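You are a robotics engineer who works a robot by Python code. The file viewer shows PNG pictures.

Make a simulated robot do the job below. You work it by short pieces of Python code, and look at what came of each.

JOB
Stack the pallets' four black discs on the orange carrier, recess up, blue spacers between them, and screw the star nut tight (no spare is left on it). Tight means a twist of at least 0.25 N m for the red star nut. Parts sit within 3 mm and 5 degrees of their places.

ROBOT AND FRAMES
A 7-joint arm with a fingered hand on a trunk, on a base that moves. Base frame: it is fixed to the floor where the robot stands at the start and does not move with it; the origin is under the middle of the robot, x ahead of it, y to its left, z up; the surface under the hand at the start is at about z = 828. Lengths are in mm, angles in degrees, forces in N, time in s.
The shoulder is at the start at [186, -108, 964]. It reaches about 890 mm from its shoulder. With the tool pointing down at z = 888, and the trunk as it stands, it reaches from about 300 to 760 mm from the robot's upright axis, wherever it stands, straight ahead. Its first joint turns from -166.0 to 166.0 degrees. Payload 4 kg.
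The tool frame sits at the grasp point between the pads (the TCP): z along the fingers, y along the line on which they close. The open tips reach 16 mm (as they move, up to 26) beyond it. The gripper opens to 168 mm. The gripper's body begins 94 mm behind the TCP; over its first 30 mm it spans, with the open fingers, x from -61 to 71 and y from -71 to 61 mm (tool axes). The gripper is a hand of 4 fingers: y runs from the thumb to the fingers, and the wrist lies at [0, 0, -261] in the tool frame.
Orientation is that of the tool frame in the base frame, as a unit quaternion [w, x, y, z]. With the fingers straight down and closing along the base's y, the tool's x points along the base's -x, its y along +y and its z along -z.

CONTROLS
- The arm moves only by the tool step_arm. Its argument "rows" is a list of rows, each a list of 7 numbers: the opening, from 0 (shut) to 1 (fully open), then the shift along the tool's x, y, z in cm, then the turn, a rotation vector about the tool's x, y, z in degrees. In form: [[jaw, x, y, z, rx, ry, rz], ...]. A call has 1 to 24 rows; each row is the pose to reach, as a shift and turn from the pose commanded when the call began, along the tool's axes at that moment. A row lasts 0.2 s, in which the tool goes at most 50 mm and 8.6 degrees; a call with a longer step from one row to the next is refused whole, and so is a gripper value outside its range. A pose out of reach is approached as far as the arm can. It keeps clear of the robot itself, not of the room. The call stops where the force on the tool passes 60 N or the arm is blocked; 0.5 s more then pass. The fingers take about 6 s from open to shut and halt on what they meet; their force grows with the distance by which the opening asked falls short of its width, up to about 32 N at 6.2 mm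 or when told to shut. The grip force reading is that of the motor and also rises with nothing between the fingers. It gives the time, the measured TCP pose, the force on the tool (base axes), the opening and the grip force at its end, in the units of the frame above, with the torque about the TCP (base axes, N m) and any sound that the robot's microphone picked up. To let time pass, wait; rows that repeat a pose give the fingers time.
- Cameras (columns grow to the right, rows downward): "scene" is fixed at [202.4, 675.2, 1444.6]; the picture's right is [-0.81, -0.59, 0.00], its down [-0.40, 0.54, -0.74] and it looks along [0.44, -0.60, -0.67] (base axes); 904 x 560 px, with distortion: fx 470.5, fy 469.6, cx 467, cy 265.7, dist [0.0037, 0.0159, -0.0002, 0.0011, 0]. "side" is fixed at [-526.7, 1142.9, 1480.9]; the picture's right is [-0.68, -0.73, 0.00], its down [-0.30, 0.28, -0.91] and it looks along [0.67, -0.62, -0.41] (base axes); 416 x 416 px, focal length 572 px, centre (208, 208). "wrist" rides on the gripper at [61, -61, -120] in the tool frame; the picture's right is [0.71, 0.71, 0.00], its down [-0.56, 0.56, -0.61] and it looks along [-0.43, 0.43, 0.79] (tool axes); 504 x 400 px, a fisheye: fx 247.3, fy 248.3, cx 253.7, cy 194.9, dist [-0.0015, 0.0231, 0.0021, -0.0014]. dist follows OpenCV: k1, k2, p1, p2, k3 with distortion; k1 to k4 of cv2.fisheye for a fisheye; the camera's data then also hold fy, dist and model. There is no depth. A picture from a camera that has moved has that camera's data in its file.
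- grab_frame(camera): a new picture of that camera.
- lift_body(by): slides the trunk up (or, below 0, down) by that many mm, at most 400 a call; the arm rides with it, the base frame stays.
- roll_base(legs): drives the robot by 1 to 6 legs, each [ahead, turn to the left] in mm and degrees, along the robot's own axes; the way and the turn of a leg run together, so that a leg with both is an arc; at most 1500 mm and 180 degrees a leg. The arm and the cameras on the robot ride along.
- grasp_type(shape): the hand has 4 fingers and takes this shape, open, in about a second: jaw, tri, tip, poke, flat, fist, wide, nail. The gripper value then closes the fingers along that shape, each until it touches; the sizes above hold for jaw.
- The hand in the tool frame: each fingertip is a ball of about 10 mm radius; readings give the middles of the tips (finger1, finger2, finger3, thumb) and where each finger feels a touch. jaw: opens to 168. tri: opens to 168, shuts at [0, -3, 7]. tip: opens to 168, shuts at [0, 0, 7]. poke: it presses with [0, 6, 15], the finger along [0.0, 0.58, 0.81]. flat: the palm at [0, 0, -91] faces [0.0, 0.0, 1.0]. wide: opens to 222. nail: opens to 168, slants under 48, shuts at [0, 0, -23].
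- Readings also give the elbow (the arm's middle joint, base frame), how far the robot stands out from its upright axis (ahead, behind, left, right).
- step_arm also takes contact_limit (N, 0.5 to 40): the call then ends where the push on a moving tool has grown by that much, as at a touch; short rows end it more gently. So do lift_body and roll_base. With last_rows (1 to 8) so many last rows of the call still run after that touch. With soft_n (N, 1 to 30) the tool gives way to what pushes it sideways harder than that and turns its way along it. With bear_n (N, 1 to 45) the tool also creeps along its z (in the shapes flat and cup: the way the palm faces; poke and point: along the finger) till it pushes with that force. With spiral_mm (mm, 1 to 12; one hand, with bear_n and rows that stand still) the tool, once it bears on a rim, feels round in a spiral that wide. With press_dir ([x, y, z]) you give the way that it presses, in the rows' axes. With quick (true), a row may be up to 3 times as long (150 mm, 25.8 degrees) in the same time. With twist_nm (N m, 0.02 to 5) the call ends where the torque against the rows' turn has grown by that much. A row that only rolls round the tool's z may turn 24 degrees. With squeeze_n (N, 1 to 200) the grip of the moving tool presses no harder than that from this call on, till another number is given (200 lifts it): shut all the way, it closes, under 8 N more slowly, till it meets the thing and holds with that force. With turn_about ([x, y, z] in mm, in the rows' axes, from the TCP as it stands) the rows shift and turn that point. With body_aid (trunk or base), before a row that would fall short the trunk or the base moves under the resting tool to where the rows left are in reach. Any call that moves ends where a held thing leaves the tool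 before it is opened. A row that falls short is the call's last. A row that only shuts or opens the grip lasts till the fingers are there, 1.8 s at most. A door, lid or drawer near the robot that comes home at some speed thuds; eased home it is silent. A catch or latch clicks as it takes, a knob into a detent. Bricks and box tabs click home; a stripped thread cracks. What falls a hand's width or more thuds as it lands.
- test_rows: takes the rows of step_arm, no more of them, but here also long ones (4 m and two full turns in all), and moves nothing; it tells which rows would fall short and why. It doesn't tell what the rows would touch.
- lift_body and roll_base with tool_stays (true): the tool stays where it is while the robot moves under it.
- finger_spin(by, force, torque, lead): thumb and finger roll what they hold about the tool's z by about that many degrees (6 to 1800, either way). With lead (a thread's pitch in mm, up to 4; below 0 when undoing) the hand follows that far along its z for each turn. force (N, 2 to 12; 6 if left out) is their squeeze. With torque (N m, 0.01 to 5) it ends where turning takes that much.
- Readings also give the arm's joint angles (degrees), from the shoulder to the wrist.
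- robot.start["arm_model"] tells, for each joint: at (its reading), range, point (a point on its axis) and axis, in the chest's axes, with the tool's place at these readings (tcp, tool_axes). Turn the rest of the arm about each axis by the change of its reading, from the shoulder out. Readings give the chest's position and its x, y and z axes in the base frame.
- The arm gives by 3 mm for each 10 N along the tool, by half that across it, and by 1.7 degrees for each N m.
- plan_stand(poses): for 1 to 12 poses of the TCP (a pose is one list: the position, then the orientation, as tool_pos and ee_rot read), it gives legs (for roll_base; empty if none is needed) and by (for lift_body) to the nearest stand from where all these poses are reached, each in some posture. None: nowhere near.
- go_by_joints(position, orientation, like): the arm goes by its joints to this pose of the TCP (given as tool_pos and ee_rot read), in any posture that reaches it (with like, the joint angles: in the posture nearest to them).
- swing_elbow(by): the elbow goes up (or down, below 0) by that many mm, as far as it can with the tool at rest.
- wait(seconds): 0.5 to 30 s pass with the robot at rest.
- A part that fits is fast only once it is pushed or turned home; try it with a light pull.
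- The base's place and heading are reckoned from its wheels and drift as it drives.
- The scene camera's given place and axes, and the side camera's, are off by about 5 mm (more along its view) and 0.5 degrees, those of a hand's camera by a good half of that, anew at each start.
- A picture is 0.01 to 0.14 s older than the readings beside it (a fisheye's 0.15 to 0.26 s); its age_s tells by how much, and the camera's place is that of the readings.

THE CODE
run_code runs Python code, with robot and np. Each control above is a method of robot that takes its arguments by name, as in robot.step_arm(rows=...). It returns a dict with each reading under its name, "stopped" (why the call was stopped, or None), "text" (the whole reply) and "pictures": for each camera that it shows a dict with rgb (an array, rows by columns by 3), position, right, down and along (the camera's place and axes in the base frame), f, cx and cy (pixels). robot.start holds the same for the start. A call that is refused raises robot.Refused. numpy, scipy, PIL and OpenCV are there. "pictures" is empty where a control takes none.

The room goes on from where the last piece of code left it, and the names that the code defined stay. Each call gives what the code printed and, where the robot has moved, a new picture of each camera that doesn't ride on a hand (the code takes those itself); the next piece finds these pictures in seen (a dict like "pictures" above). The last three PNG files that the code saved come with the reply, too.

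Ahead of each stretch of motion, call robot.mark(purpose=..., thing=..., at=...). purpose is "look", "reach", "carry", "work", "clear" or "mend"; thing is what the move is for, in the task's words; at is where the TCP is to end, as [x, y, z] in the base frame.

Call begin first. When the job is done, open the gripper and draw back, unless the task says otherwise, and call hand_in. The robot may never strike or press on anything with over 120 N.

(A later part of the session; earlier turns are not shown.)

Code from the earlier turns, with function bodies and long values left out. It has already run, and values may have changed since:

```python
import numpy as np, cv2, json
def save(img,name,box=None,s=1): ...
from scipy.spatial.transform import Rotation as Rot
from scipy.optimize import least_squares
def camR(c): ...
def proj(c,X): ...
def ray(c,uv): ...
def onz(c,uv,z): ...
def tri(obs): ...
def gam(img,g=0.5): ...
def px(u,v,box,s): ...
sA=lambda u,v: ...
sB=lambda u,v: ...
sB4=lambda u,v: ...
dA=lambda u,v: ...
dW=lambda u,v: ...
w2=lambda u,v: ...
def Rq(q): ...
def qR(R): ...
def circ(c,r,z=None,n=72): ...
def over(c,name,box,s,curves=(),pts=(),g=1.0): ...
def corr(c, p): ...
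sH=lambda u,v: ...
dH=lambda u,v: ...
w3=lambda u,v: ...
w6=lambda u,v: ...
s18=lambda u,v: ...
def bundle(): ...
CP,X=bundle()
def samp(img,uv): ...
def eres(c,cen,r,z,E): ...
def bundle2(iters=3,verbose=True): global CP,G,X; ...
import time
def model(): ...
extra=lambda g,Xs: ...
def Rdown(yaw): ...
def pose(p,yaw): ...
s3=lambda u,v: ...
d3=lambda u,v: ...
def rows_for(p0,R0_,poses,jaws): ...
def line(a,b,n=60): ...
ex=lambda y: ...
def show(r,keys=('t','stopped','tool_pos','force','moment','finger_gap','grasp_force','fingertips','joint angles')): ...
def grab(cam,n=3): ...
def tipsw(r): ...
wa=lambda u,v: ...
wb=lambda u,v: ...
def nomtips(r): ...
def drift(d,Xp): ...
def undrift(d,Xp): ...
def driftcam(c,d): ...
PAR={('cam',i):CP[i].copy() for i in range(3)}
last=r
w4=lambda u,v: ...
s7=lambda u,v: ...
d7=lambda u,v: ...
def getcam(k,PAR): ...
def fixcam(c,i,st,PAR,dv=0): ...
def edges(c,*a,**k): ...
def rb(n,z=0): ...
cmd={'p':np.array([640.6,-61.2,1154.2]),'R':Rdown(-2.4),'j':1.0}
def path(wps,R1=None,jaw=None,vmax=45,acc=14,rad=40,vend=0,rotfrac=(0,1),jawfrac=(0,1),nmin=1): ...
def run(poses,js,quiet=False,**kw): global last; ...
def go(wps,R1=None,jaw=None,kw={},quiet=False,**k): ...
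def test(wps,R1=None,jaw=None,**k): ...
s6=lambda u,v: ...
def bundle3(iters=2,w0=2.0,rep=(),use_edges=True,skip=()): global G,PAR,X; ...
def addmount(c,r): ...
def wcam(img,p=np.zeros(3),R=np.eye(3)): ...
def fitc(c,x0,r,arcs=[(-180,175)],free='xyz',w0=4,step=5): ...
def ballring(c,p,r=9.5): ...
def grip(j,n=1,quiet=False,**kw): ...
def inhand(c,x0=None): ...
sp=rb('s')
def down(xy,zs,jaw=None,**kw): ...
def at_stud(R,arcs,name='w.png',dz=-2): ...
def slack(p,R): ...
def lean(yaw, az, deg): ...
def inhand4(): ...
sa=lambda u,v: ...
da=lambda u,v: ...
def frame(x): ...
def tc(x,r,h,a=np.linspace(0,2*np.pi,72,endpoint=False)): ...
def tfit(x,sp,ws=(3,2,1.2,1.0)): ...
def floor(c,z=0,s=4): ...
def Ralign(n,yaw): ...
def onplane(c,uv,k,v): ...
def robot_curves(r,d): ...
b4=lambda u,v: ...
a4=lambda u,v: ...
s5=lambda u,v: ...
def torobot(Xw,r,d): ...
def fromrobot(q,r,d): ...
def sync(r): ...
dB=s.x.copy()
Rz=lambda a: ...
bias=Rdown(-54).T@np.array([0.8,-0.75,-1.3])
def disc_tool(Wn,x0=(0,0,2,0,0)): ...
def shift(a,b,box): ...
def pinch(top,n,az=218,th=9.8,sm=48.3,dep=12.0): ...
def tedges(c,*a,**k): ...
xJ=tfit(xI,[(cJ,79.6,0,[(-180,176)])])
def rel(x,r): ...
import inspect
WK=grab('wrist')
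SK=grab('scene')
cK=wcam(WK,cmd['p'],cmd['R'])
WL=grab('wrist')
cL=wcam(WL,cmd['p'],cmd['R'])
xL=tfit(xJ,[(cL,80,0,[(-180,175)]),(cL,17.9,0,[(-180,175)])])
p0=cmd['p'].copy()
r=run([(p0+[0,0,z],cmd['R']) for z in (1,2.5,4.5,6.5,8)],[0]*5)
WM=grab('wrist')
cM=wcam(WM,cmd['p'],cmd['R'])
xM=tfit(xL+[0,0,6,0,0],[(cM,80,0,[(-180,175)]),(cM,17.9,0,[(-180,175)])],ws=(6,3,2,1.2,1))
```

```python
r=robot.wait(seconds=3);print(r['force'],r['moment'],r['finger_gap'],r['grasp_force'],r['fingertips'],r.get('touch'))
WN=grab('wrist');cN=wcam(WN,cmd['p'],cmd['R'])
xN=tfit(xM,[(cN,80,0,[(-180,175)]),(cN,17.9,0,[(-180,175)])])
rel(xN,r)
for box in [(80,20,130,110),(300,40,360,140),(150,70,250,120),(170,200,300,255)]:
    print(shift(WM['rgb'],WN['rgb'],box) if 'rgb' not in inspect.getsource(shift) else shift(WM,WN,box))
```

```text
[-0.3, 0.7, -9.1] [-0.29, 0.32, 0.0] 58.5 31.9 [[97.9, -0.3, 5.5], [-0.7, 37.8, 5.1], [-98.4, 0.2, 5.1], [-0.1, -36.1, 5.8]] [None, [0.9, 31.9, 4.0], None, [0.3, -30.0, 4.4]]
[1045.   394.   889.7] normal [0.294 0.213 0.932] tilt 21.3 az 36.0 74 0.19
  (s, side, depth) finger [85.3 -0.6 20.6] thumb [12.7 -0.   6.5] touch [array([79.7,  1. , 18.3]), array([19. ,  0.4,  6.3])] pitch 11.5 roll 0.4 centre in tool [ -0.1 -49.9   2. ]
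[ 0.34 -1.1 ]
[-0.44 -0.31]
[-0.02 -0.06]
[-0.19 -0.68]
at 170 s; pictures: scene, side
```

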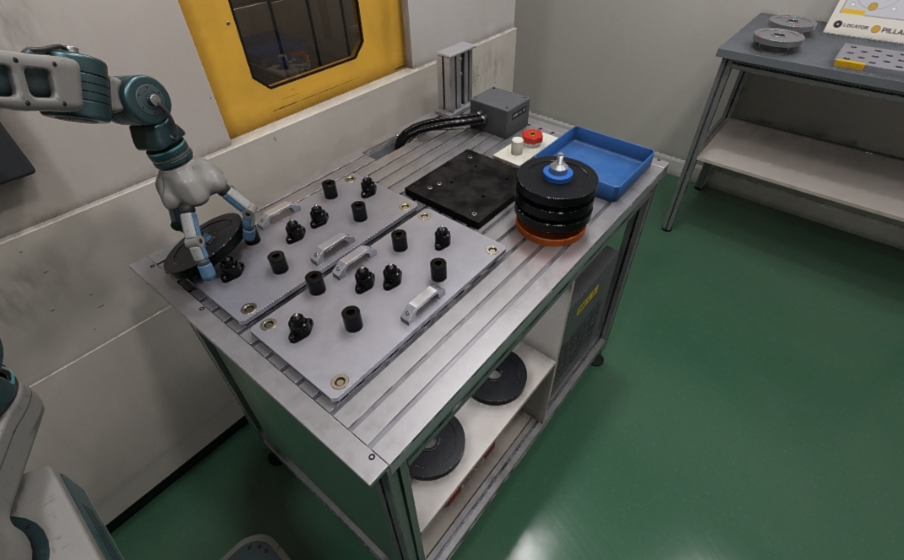

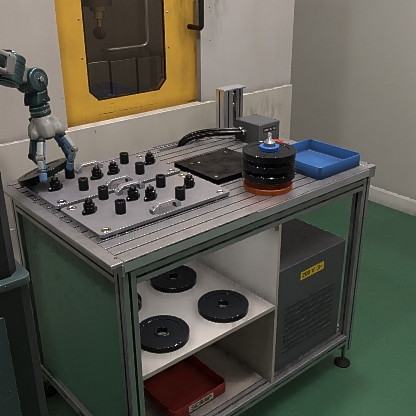

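```python
def fine(x,c,r):
    x=tfit(x,[(c,80,0,[(-180,175)]),(c,17.9,0,[(-180,175)])],ws=(2,1.2,1.0,1.0))
    top=x[:3]-cmd['R']@bias;n=frame(x)[2]
    f=lambda t:round(float(-(cmd['p']+cmd['R']@np.array(t)-top)@n),2)
    print('   depth finger',f(r['fingertips'][1]),'thumb',f(r['fingertips'][3]),'pitch',round(np.degrees(np.arcsin(-cmd['R'][:,1]@n)),2),'roll',round(np.degrees(np.arcsin(cmd['R'][:,0]@n)),2),np.round(cmd['R'].T@(top-cmd['p']),2))
    return x
r=robot.wait(seconds=4);print(r['t'],r['force'],r['moment'],r['finger_gap'],r['grasp_force'],r['fingertips'],r.get('touch'))
WO=grab('wrist',5);cO=wcam(WO,cmd['p'],cmd['R'])
for c_ in (cM,cN,cO): xO=fine(xN,c_,r)
for box in [(80,20,130,110),(300,40,360,140),(150,70,250,120),(170,200,300,255)]:
    print(shift(WM,WN,box),shift(WN,WO,box))
d1=np.clip(128+4*(WN['rgb'].astype(int)-WM['rgb']),0,255).astype(np.uint8);d2=np.clip(128+4*(WO['rgb'].astype(int)-WN['rgb']),0,255).astype(np.uint8)
save(np.hstack([d1,d2]),'d.png',None,1.6)
SO=grab('scene',5);save(gam(SO['rgb'],.6),'s.png',(140,160,300,300),8)
```

```text
174.3 [-0.4, 0.0, -8.8] [-0.25, 0.3, -0.01] 58.5 31.7 [[97.9, -0.3, 5.5], [-0.7, 37.8, 5.1], [-98.4, 0.2, 5.1], [-0.1, -36.1, 5.8]] [None, [0.0, 32.7, 4.1], None, [0.2, -31.3, 4.1]]
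[1045.   394.   889.7] normal [0.293 0.214 0.932] tilt 21.3 az 36.1 69 0.17
   depth finger 20.58 thumb 6.51 pitch 11.52 roll 0.36 [ -0.06 -49.9    1.97]
[1045.   394.   889.7] normal [0.294 0.213 0.932] tilt 21.3 az 35.9 73 0.19
   depth finger 20.56 thumb 6.5 pitch 11.51 roll 0.42 [ -0.06 -49.87   1.97]
[1045.1  394.   889.7] normal [0.294 0.214 0.932] tilt 21.3 az 36.0 72 0.19
   depth finger 20.65 thumb 6.53 pitch 11.55 roll 0.39 [ -0.06 -49.93   1.96]
[ 0.34 -1.1 ] [-0.    0.01]
[-0.44 -0.31] [0.01 0.01]
[-0.02 -0.06] [-0.02 -0.03]
[-0.19 -0.68] [0.   0.02]
at 174 s; pictures: scene, side, d.png, s.png
```

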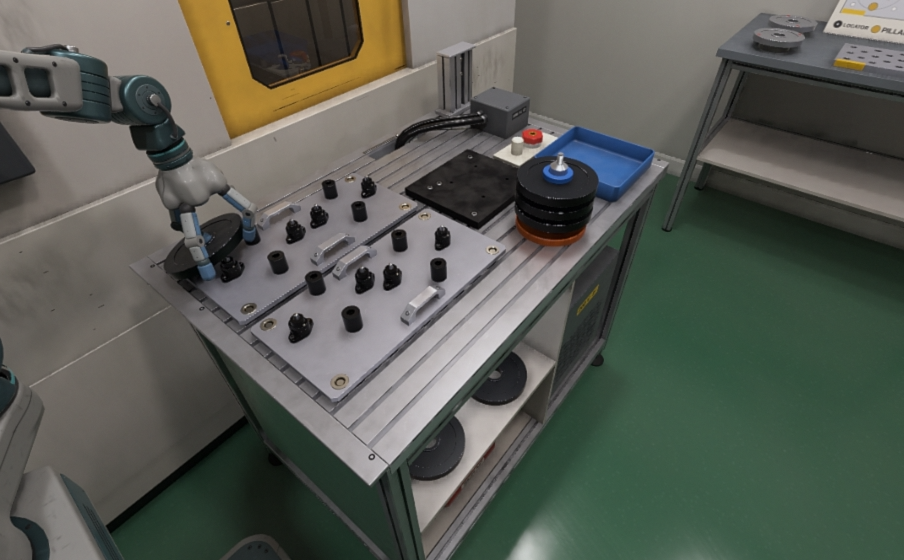

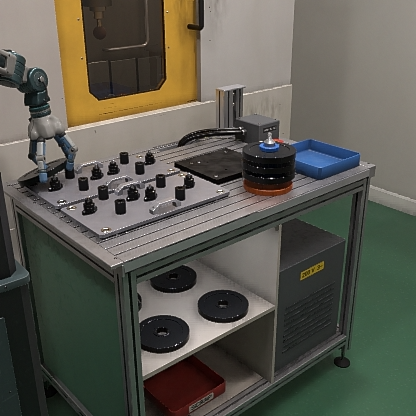

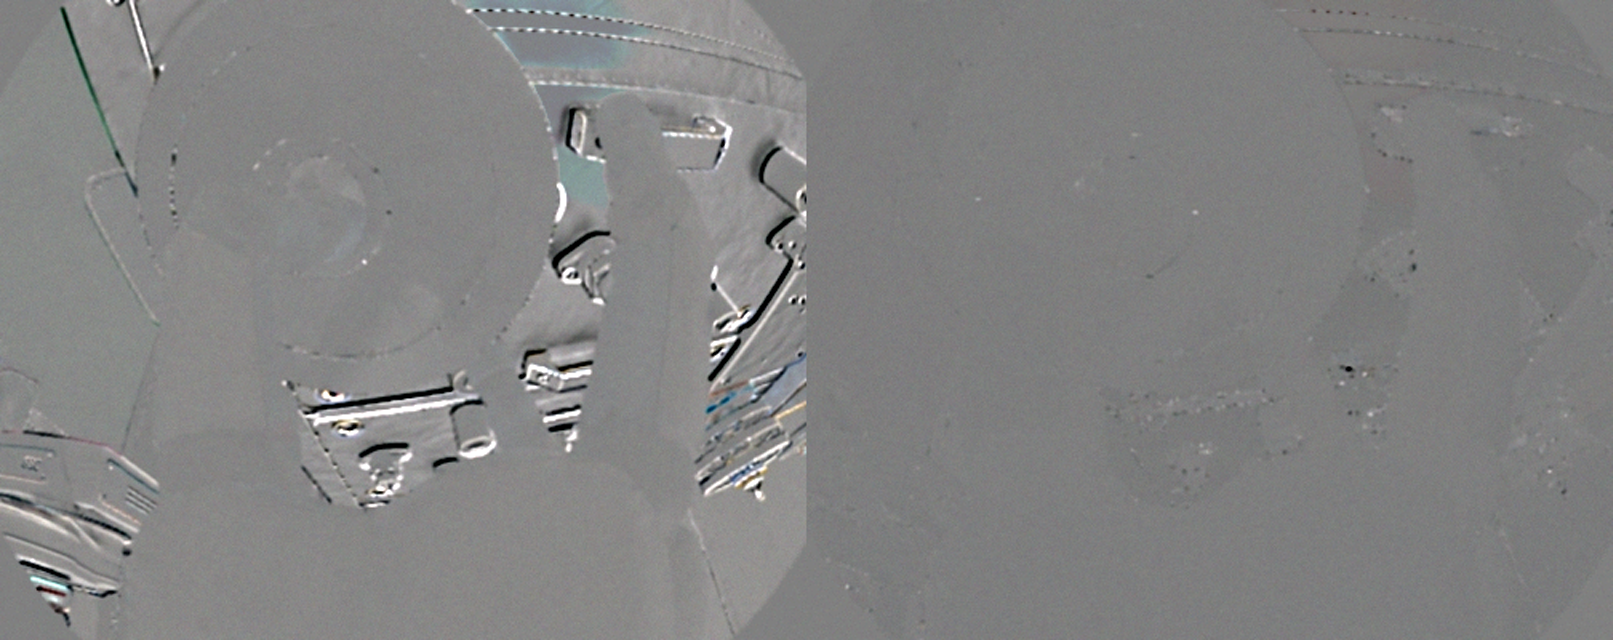

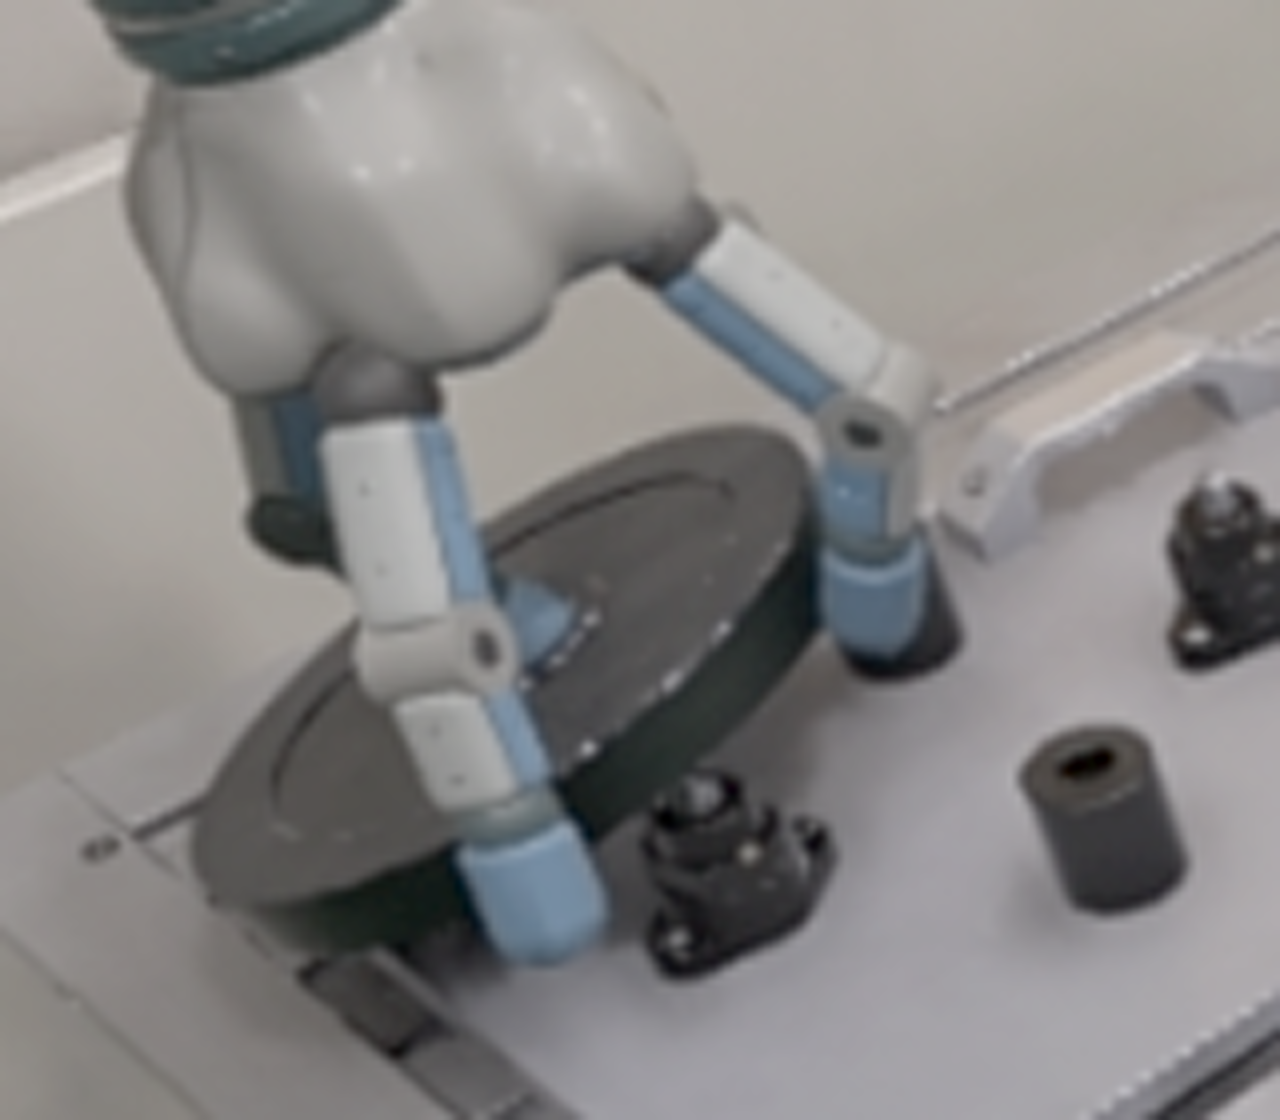

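```python
print([ (j['at'],j['range']) for j in robot.start['arm_model']['joints']] if 'joints' in robot.start['arm_model'] else robot.start['arm_model'])
Rt=Rdown(-157);print(Rt[:,1])
pt=np.array([761.4,371.1,1055])
wps=[cmd['p']+[0,0,110],pt]
kw=dict(vmax=30,acc=6,rad=[(60,90)],rotfrac=(0.15,1))
test(wps,Rt,0,**kw)
ps,js=path(wps,Rt,0,**kw)
# disc in the tool frame
DT=cmd['R'].T@(xO[:3]-cmd['R']@bias-cmd['p']);NT4=cmd['R'].T@frame(xO)[2];print(DT,NT4)
def discx(p,R,b=1):
    n=R@NT4;return np.r_[p+R@(DT+b*bias),n[0]/n[2],n[1]/n[2]]
for p_,R_ in ps:
    B=tc(discx(p_,R_,0),80,20);print(np.round(discx(p_,R_,0)[:3]),np.round(B[B[:,2].argmin()]))
```

```text
{'at': [40.53, -26.09, -6.0, 93.88, 0.09, 92.12, -104.54], 'range': [[-164.0, 164.0], [-135.0, 135.0], [-84.0, 118.0], [2.0, 147.0], [-84.0, 84.0], [-115.0, 115.0], [-172.0, 172.0]], 'point': [[60.0, 0.0, -159.7], [186.1, -107.9, -79.7], [186.1, -107.9, 0.1], [194.2, -109.9, 264.7], [397.6, -162.3, 308.4], [470.1, -181.1, 311.2], [470.1, -181.1, 241.2]], 'axis': [[0.0, 0.0, -1.0], [0.0, 0.0, -1.0], [0.2494, 0.9684, 0.0], [0.2494, 0.9684, 0.0], [0.0359, -0.0093, -0.9993], [0.2509, 0.968, 0.0], [0.0, 0.0, -1.0]], 'slides': [False, False, False, False, False, False, False], 'tcp': [470.1, -181.1, 50.4], 'tool_axes': [[-1.0, -0.0001, 0.0], [-0.0001, 1.0, 0.0], [0.0, 0.0, -1.0]]}
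[ 0.39073113 -0.92050485  0.        ]
16 every row is in reach
[ -0.0592355  -49.93383088   1.96047357] [ 0.00675894 -0.20022939 -0.97972573]
[1046.  393.  895.] [1100.  434.  847.]
[1046.  393.  905.] [1100.  434.  857.]
[1044.  396.  922.] [1099.  436.  874.]
[1041.  399.  944.] [1092.  444.  898.]
[1031.  403.  972.] [1078.  452.  926.]
[1008.  406.  995.] [1051.  460.  950.]
[ 978.  409. 1009.] [1017.  467.  965.]
[ 945.  412. 1018.] [979. 474. 975.]
[ 912.  415. 1024.] [941. 479. 982.]
[ 878.  417. 1030.] [902. 484. 989.]
[ 844.  418. 1036.] [862. 488. 996.]
[ 812.  419. 1042.] [ 818.  492. 1002.]
[ 785.  420. 1046.] [ 785.  493. 1008.]
[ 765.  419. 1049.] [ 759.  493. 1012.]
[ 750.  419. 1052.] [ 732.  490. 1015.]
[ 742.  417. 1053.] [ 717.  487. 1017.]
at 174 s; pictures: scene, side
```

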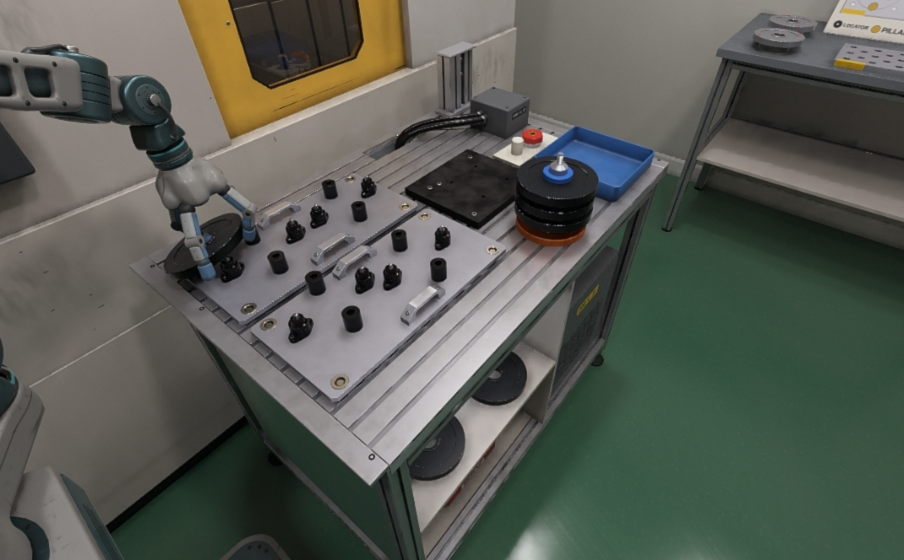

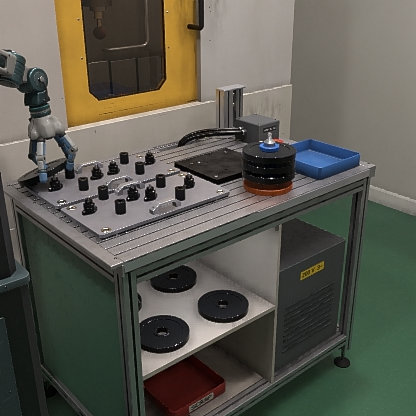

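```python
robot.mark(purpose="carry",thing="black disc 4",at=[float(v) for v in pt])
r=run(ps,js)
time.sleep(0.4)
WP=grab('wrist');cP=wcam(WP,cmd['p'],cmd['R']);rP=r
xP=fine(discx(cmd['p'],cmd['R']),cP,r)
over(cP,'w.png',(0,0,504,400),3,[tc(xP,80,0),tc(xP,17.9,0)],[undrift(dB,X[k]) for k in X if k[0] in 'bsh'],g=.7)
```

```text
t: 178.1
tool_pos: [761.2, 369.9, 1055.7]
ee_rot: [-0.001, 0.981, 0.195, -0.002]
force: [-0.3, 0.0, -8.8]
moment: [-0.15, -0.08, -0.03]
finger_gap: 15.7
grasp_force: 32.2
fingertips: [[97.9, -0.3, 5.5], [0.0, 3.8, -0.8], [-98.4, 0.2, 5.1], [0.2, -9.0, 1.9]]
touch: [-, -, -, [0.4, -17.4, -16.5]]
joint angles: [63.5, 24.4, -1.5, 101.7, 0.9, 79.8, -25.5]
elbow: [772.5, 659.8, 1332.7]
joints allow a turn about the tool's z of: [280.0, -160.0]
chest position: [652.8, 844.9, 1069.4]
   cmd [ 761.4  371.1 1055. ] err [-0.2 -1.2  0.7] [ 0.07  0.25 -0.51] F [-0.3, 0.0, -8.8]
[ 740.5  416.9 1050.9] normal [-0.134  0.11   0.985] tilt 10.0 az 140.7 5 0.0
   depth finger 4.83 thumb 5.54 pitch 8.81 roll -4.6 [ -0.23 -50.52   2.76]
at 178 s; pictures: scene, side, w.png
```

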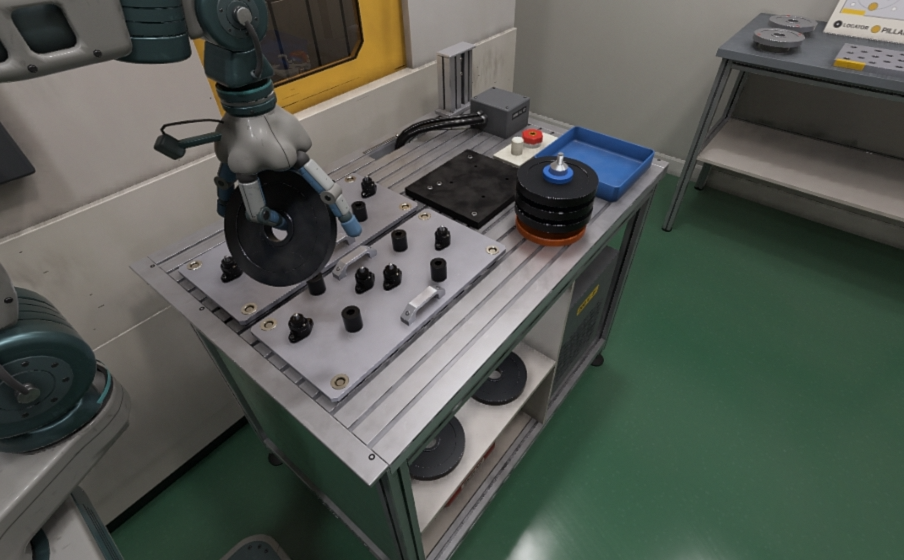

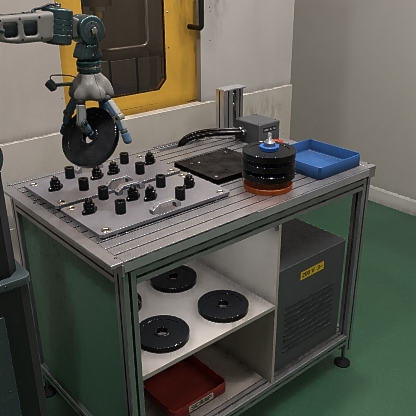

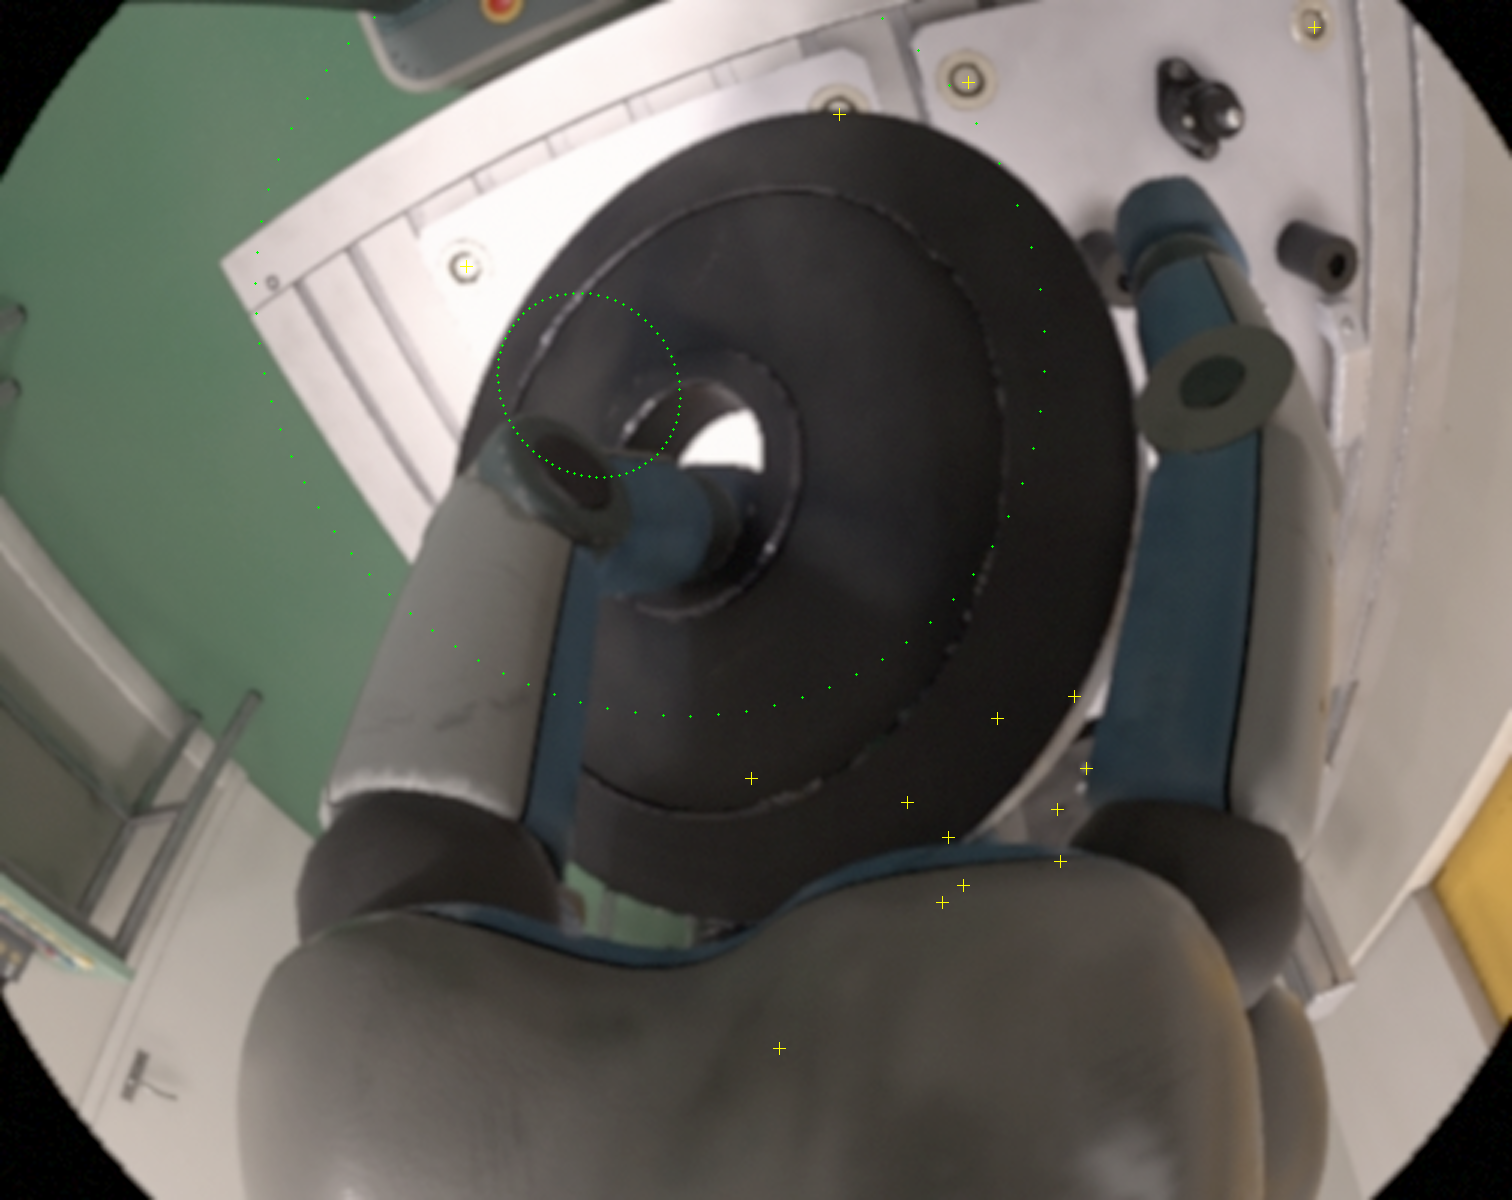

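```python
rQ=robot.grab_frame(camera='wrist');print(rQ['text'])
WQ=grab('wrist');cQ=wcam(WQ,cmd['p'],cmd['R']);SQ=grab('scene',5);DQ=grab('side',5)
save(gam(WQ['rgb'],.6),'w.png',None,3)
save(gam(SQ['rgb'],.55),'s.png',(190,110,390,310),6)
save(gam(DQ['rgb'],.55),'d.png',(40,70,150,180),10)
r=robot.grab_frame(camera='wrist');print(r['text'])
```

```text
taken
taken
at 178 s; pictures: w.png, s.png, d.png
```

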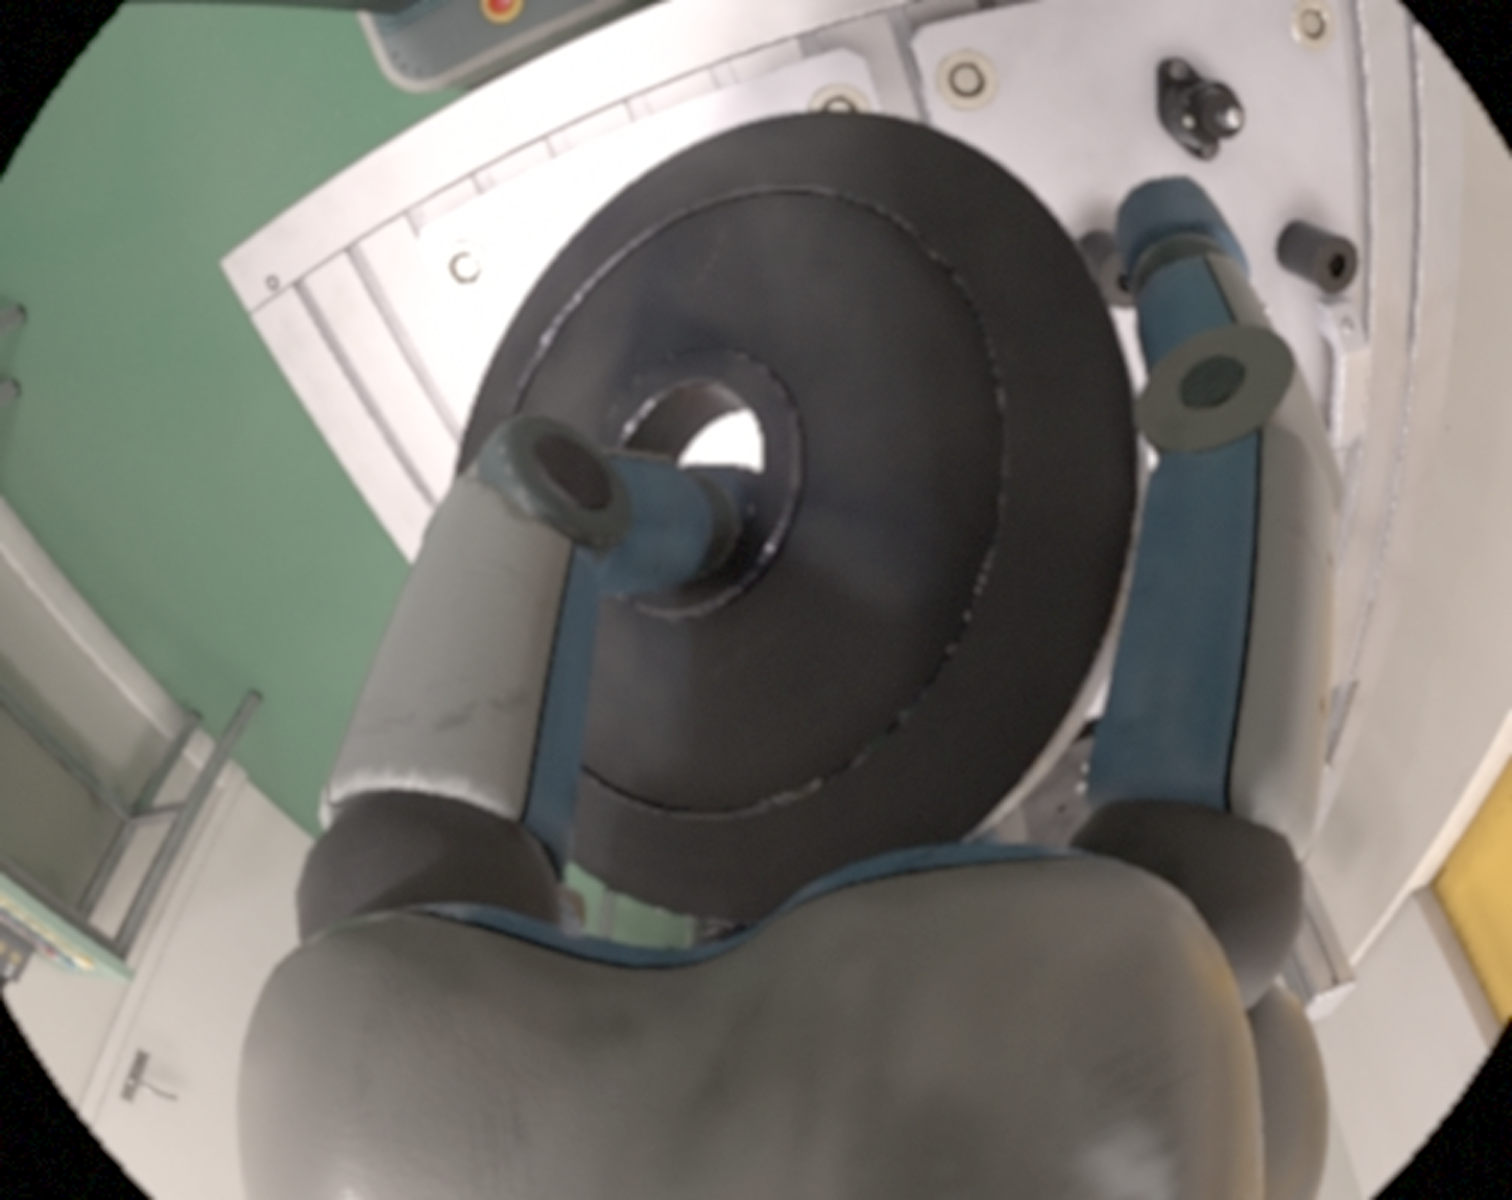

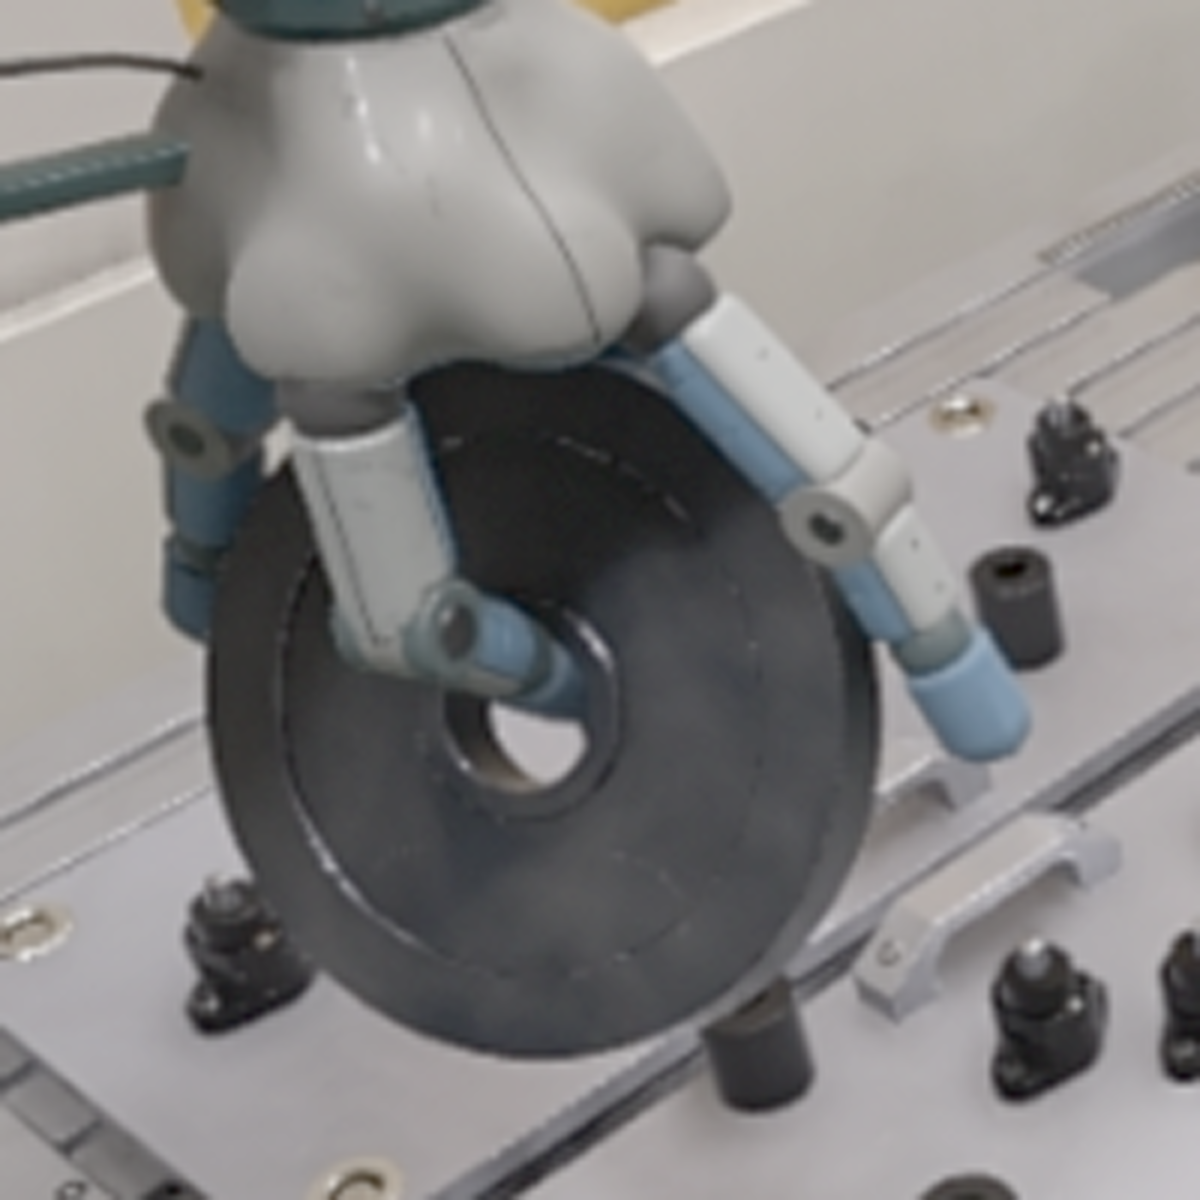

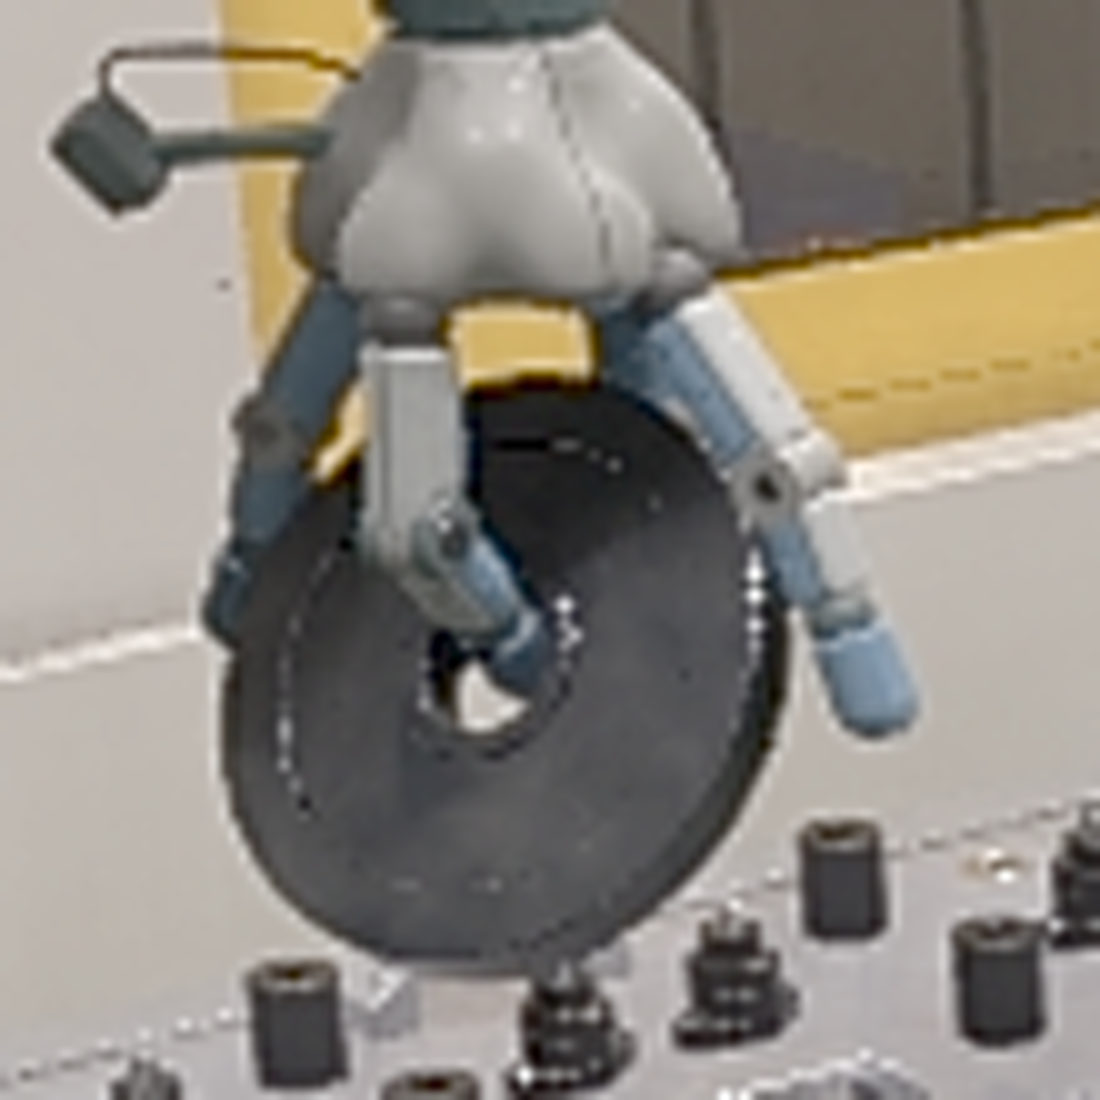

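```python
Sx_=fixcam(SQ,0,None,PAR)
def undriftcam(c,d):
    c=dict(c);Rm=Rot.from_euler('z',-d[2],degrees=True).as_matrix();c['position']=undrift(d,c['position'])
    for k in('right','down','along'): c[k]=Rm@c[k]
    return c
cT=wcam(WQ)  # tool frame
rim=[w3(*p) for p in [(458,470),(500,335),(600,210),(720,135),(850,110),(980,150),(1080,260),(1135,430),(1120,620),(1060,745),(970,835),(620,890)]]
ring=[w3(*p) for p in [(517,410),(580,290),(700,205),(790,188),(900,225),(985,340),(1003,450),(968,615),(900,718),(780,800),(690,815),(590,770)]]
def tdisc(v,r,h,a=np.linspace(0,2*np.pi,360)):
    # disc in the tool frame: v = top centre, pitch, roll
    M=Rot.from_euler('yx',[v[4],-v[3]],degrees=True).as_matrix()
    return np.array(v[:3])+(np.stack([r*np.cos(a),r*np.sin(a),h+0*a],1))@M.T
def res(v):
    o=[]
    for pts_,r_ in((rim,80),(ring,v[5])):
        U=proj(cT,tdisc(v,r_,0,np.linspace(0,2*np.pi,3000)))
        o+=[np.linalg.norm(U-p,axis=1).min() for p in pts_]
    return np.array(o)
s_=least_squares(res,[0,-27,0,60,0,62],diff_step=None,x_scale=1);vH=s_.x;print(vH.round(1),s_.fun.round(1))
over(cT,'w.png',(0,0,504,400),3,[tdisc(vH,80,0)[::5],tdisc(vH,17.9,0)[::10],tdisc(vH,17.5,20)[::10],tdisc(vH,23.5,0)[::10]],g=.6)
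Wd=lambda P:drift(dB,cmd['p']+P@cmd['R'].T)
print('lowest',Wd(tdisc(vH,80,20))[:,2].min())
over(Sx_,'s.png',(190,110,390,310),6,[Wd(tdisc(vH,80,0)[::5]),Wd(tdisc(vH,80,20)[::5]),Wd(tdisc(vH,17.5,0)[::15])],[Wd(np.array(t)) for t in rP['fingertips']],g=.55)
save(gam(SQ['rgb'],.5),'p.png',(390,120,570,250),8)
```

```text
[ -1.5 -25.8   0.3  54.   -0.9  60.3] [0.5 0.9 0.8 1.3 0.1 0.2 1.6 0.9 1.7 1.9 0.6 0.1 0.7 1.3 0.6 0.9 0.7 0.4 0.4 0.7 1.  0.5 0.9 0.6]
lowest 978.2152213498382
at 178 s; pictures: w.png, s.png, p.png
```

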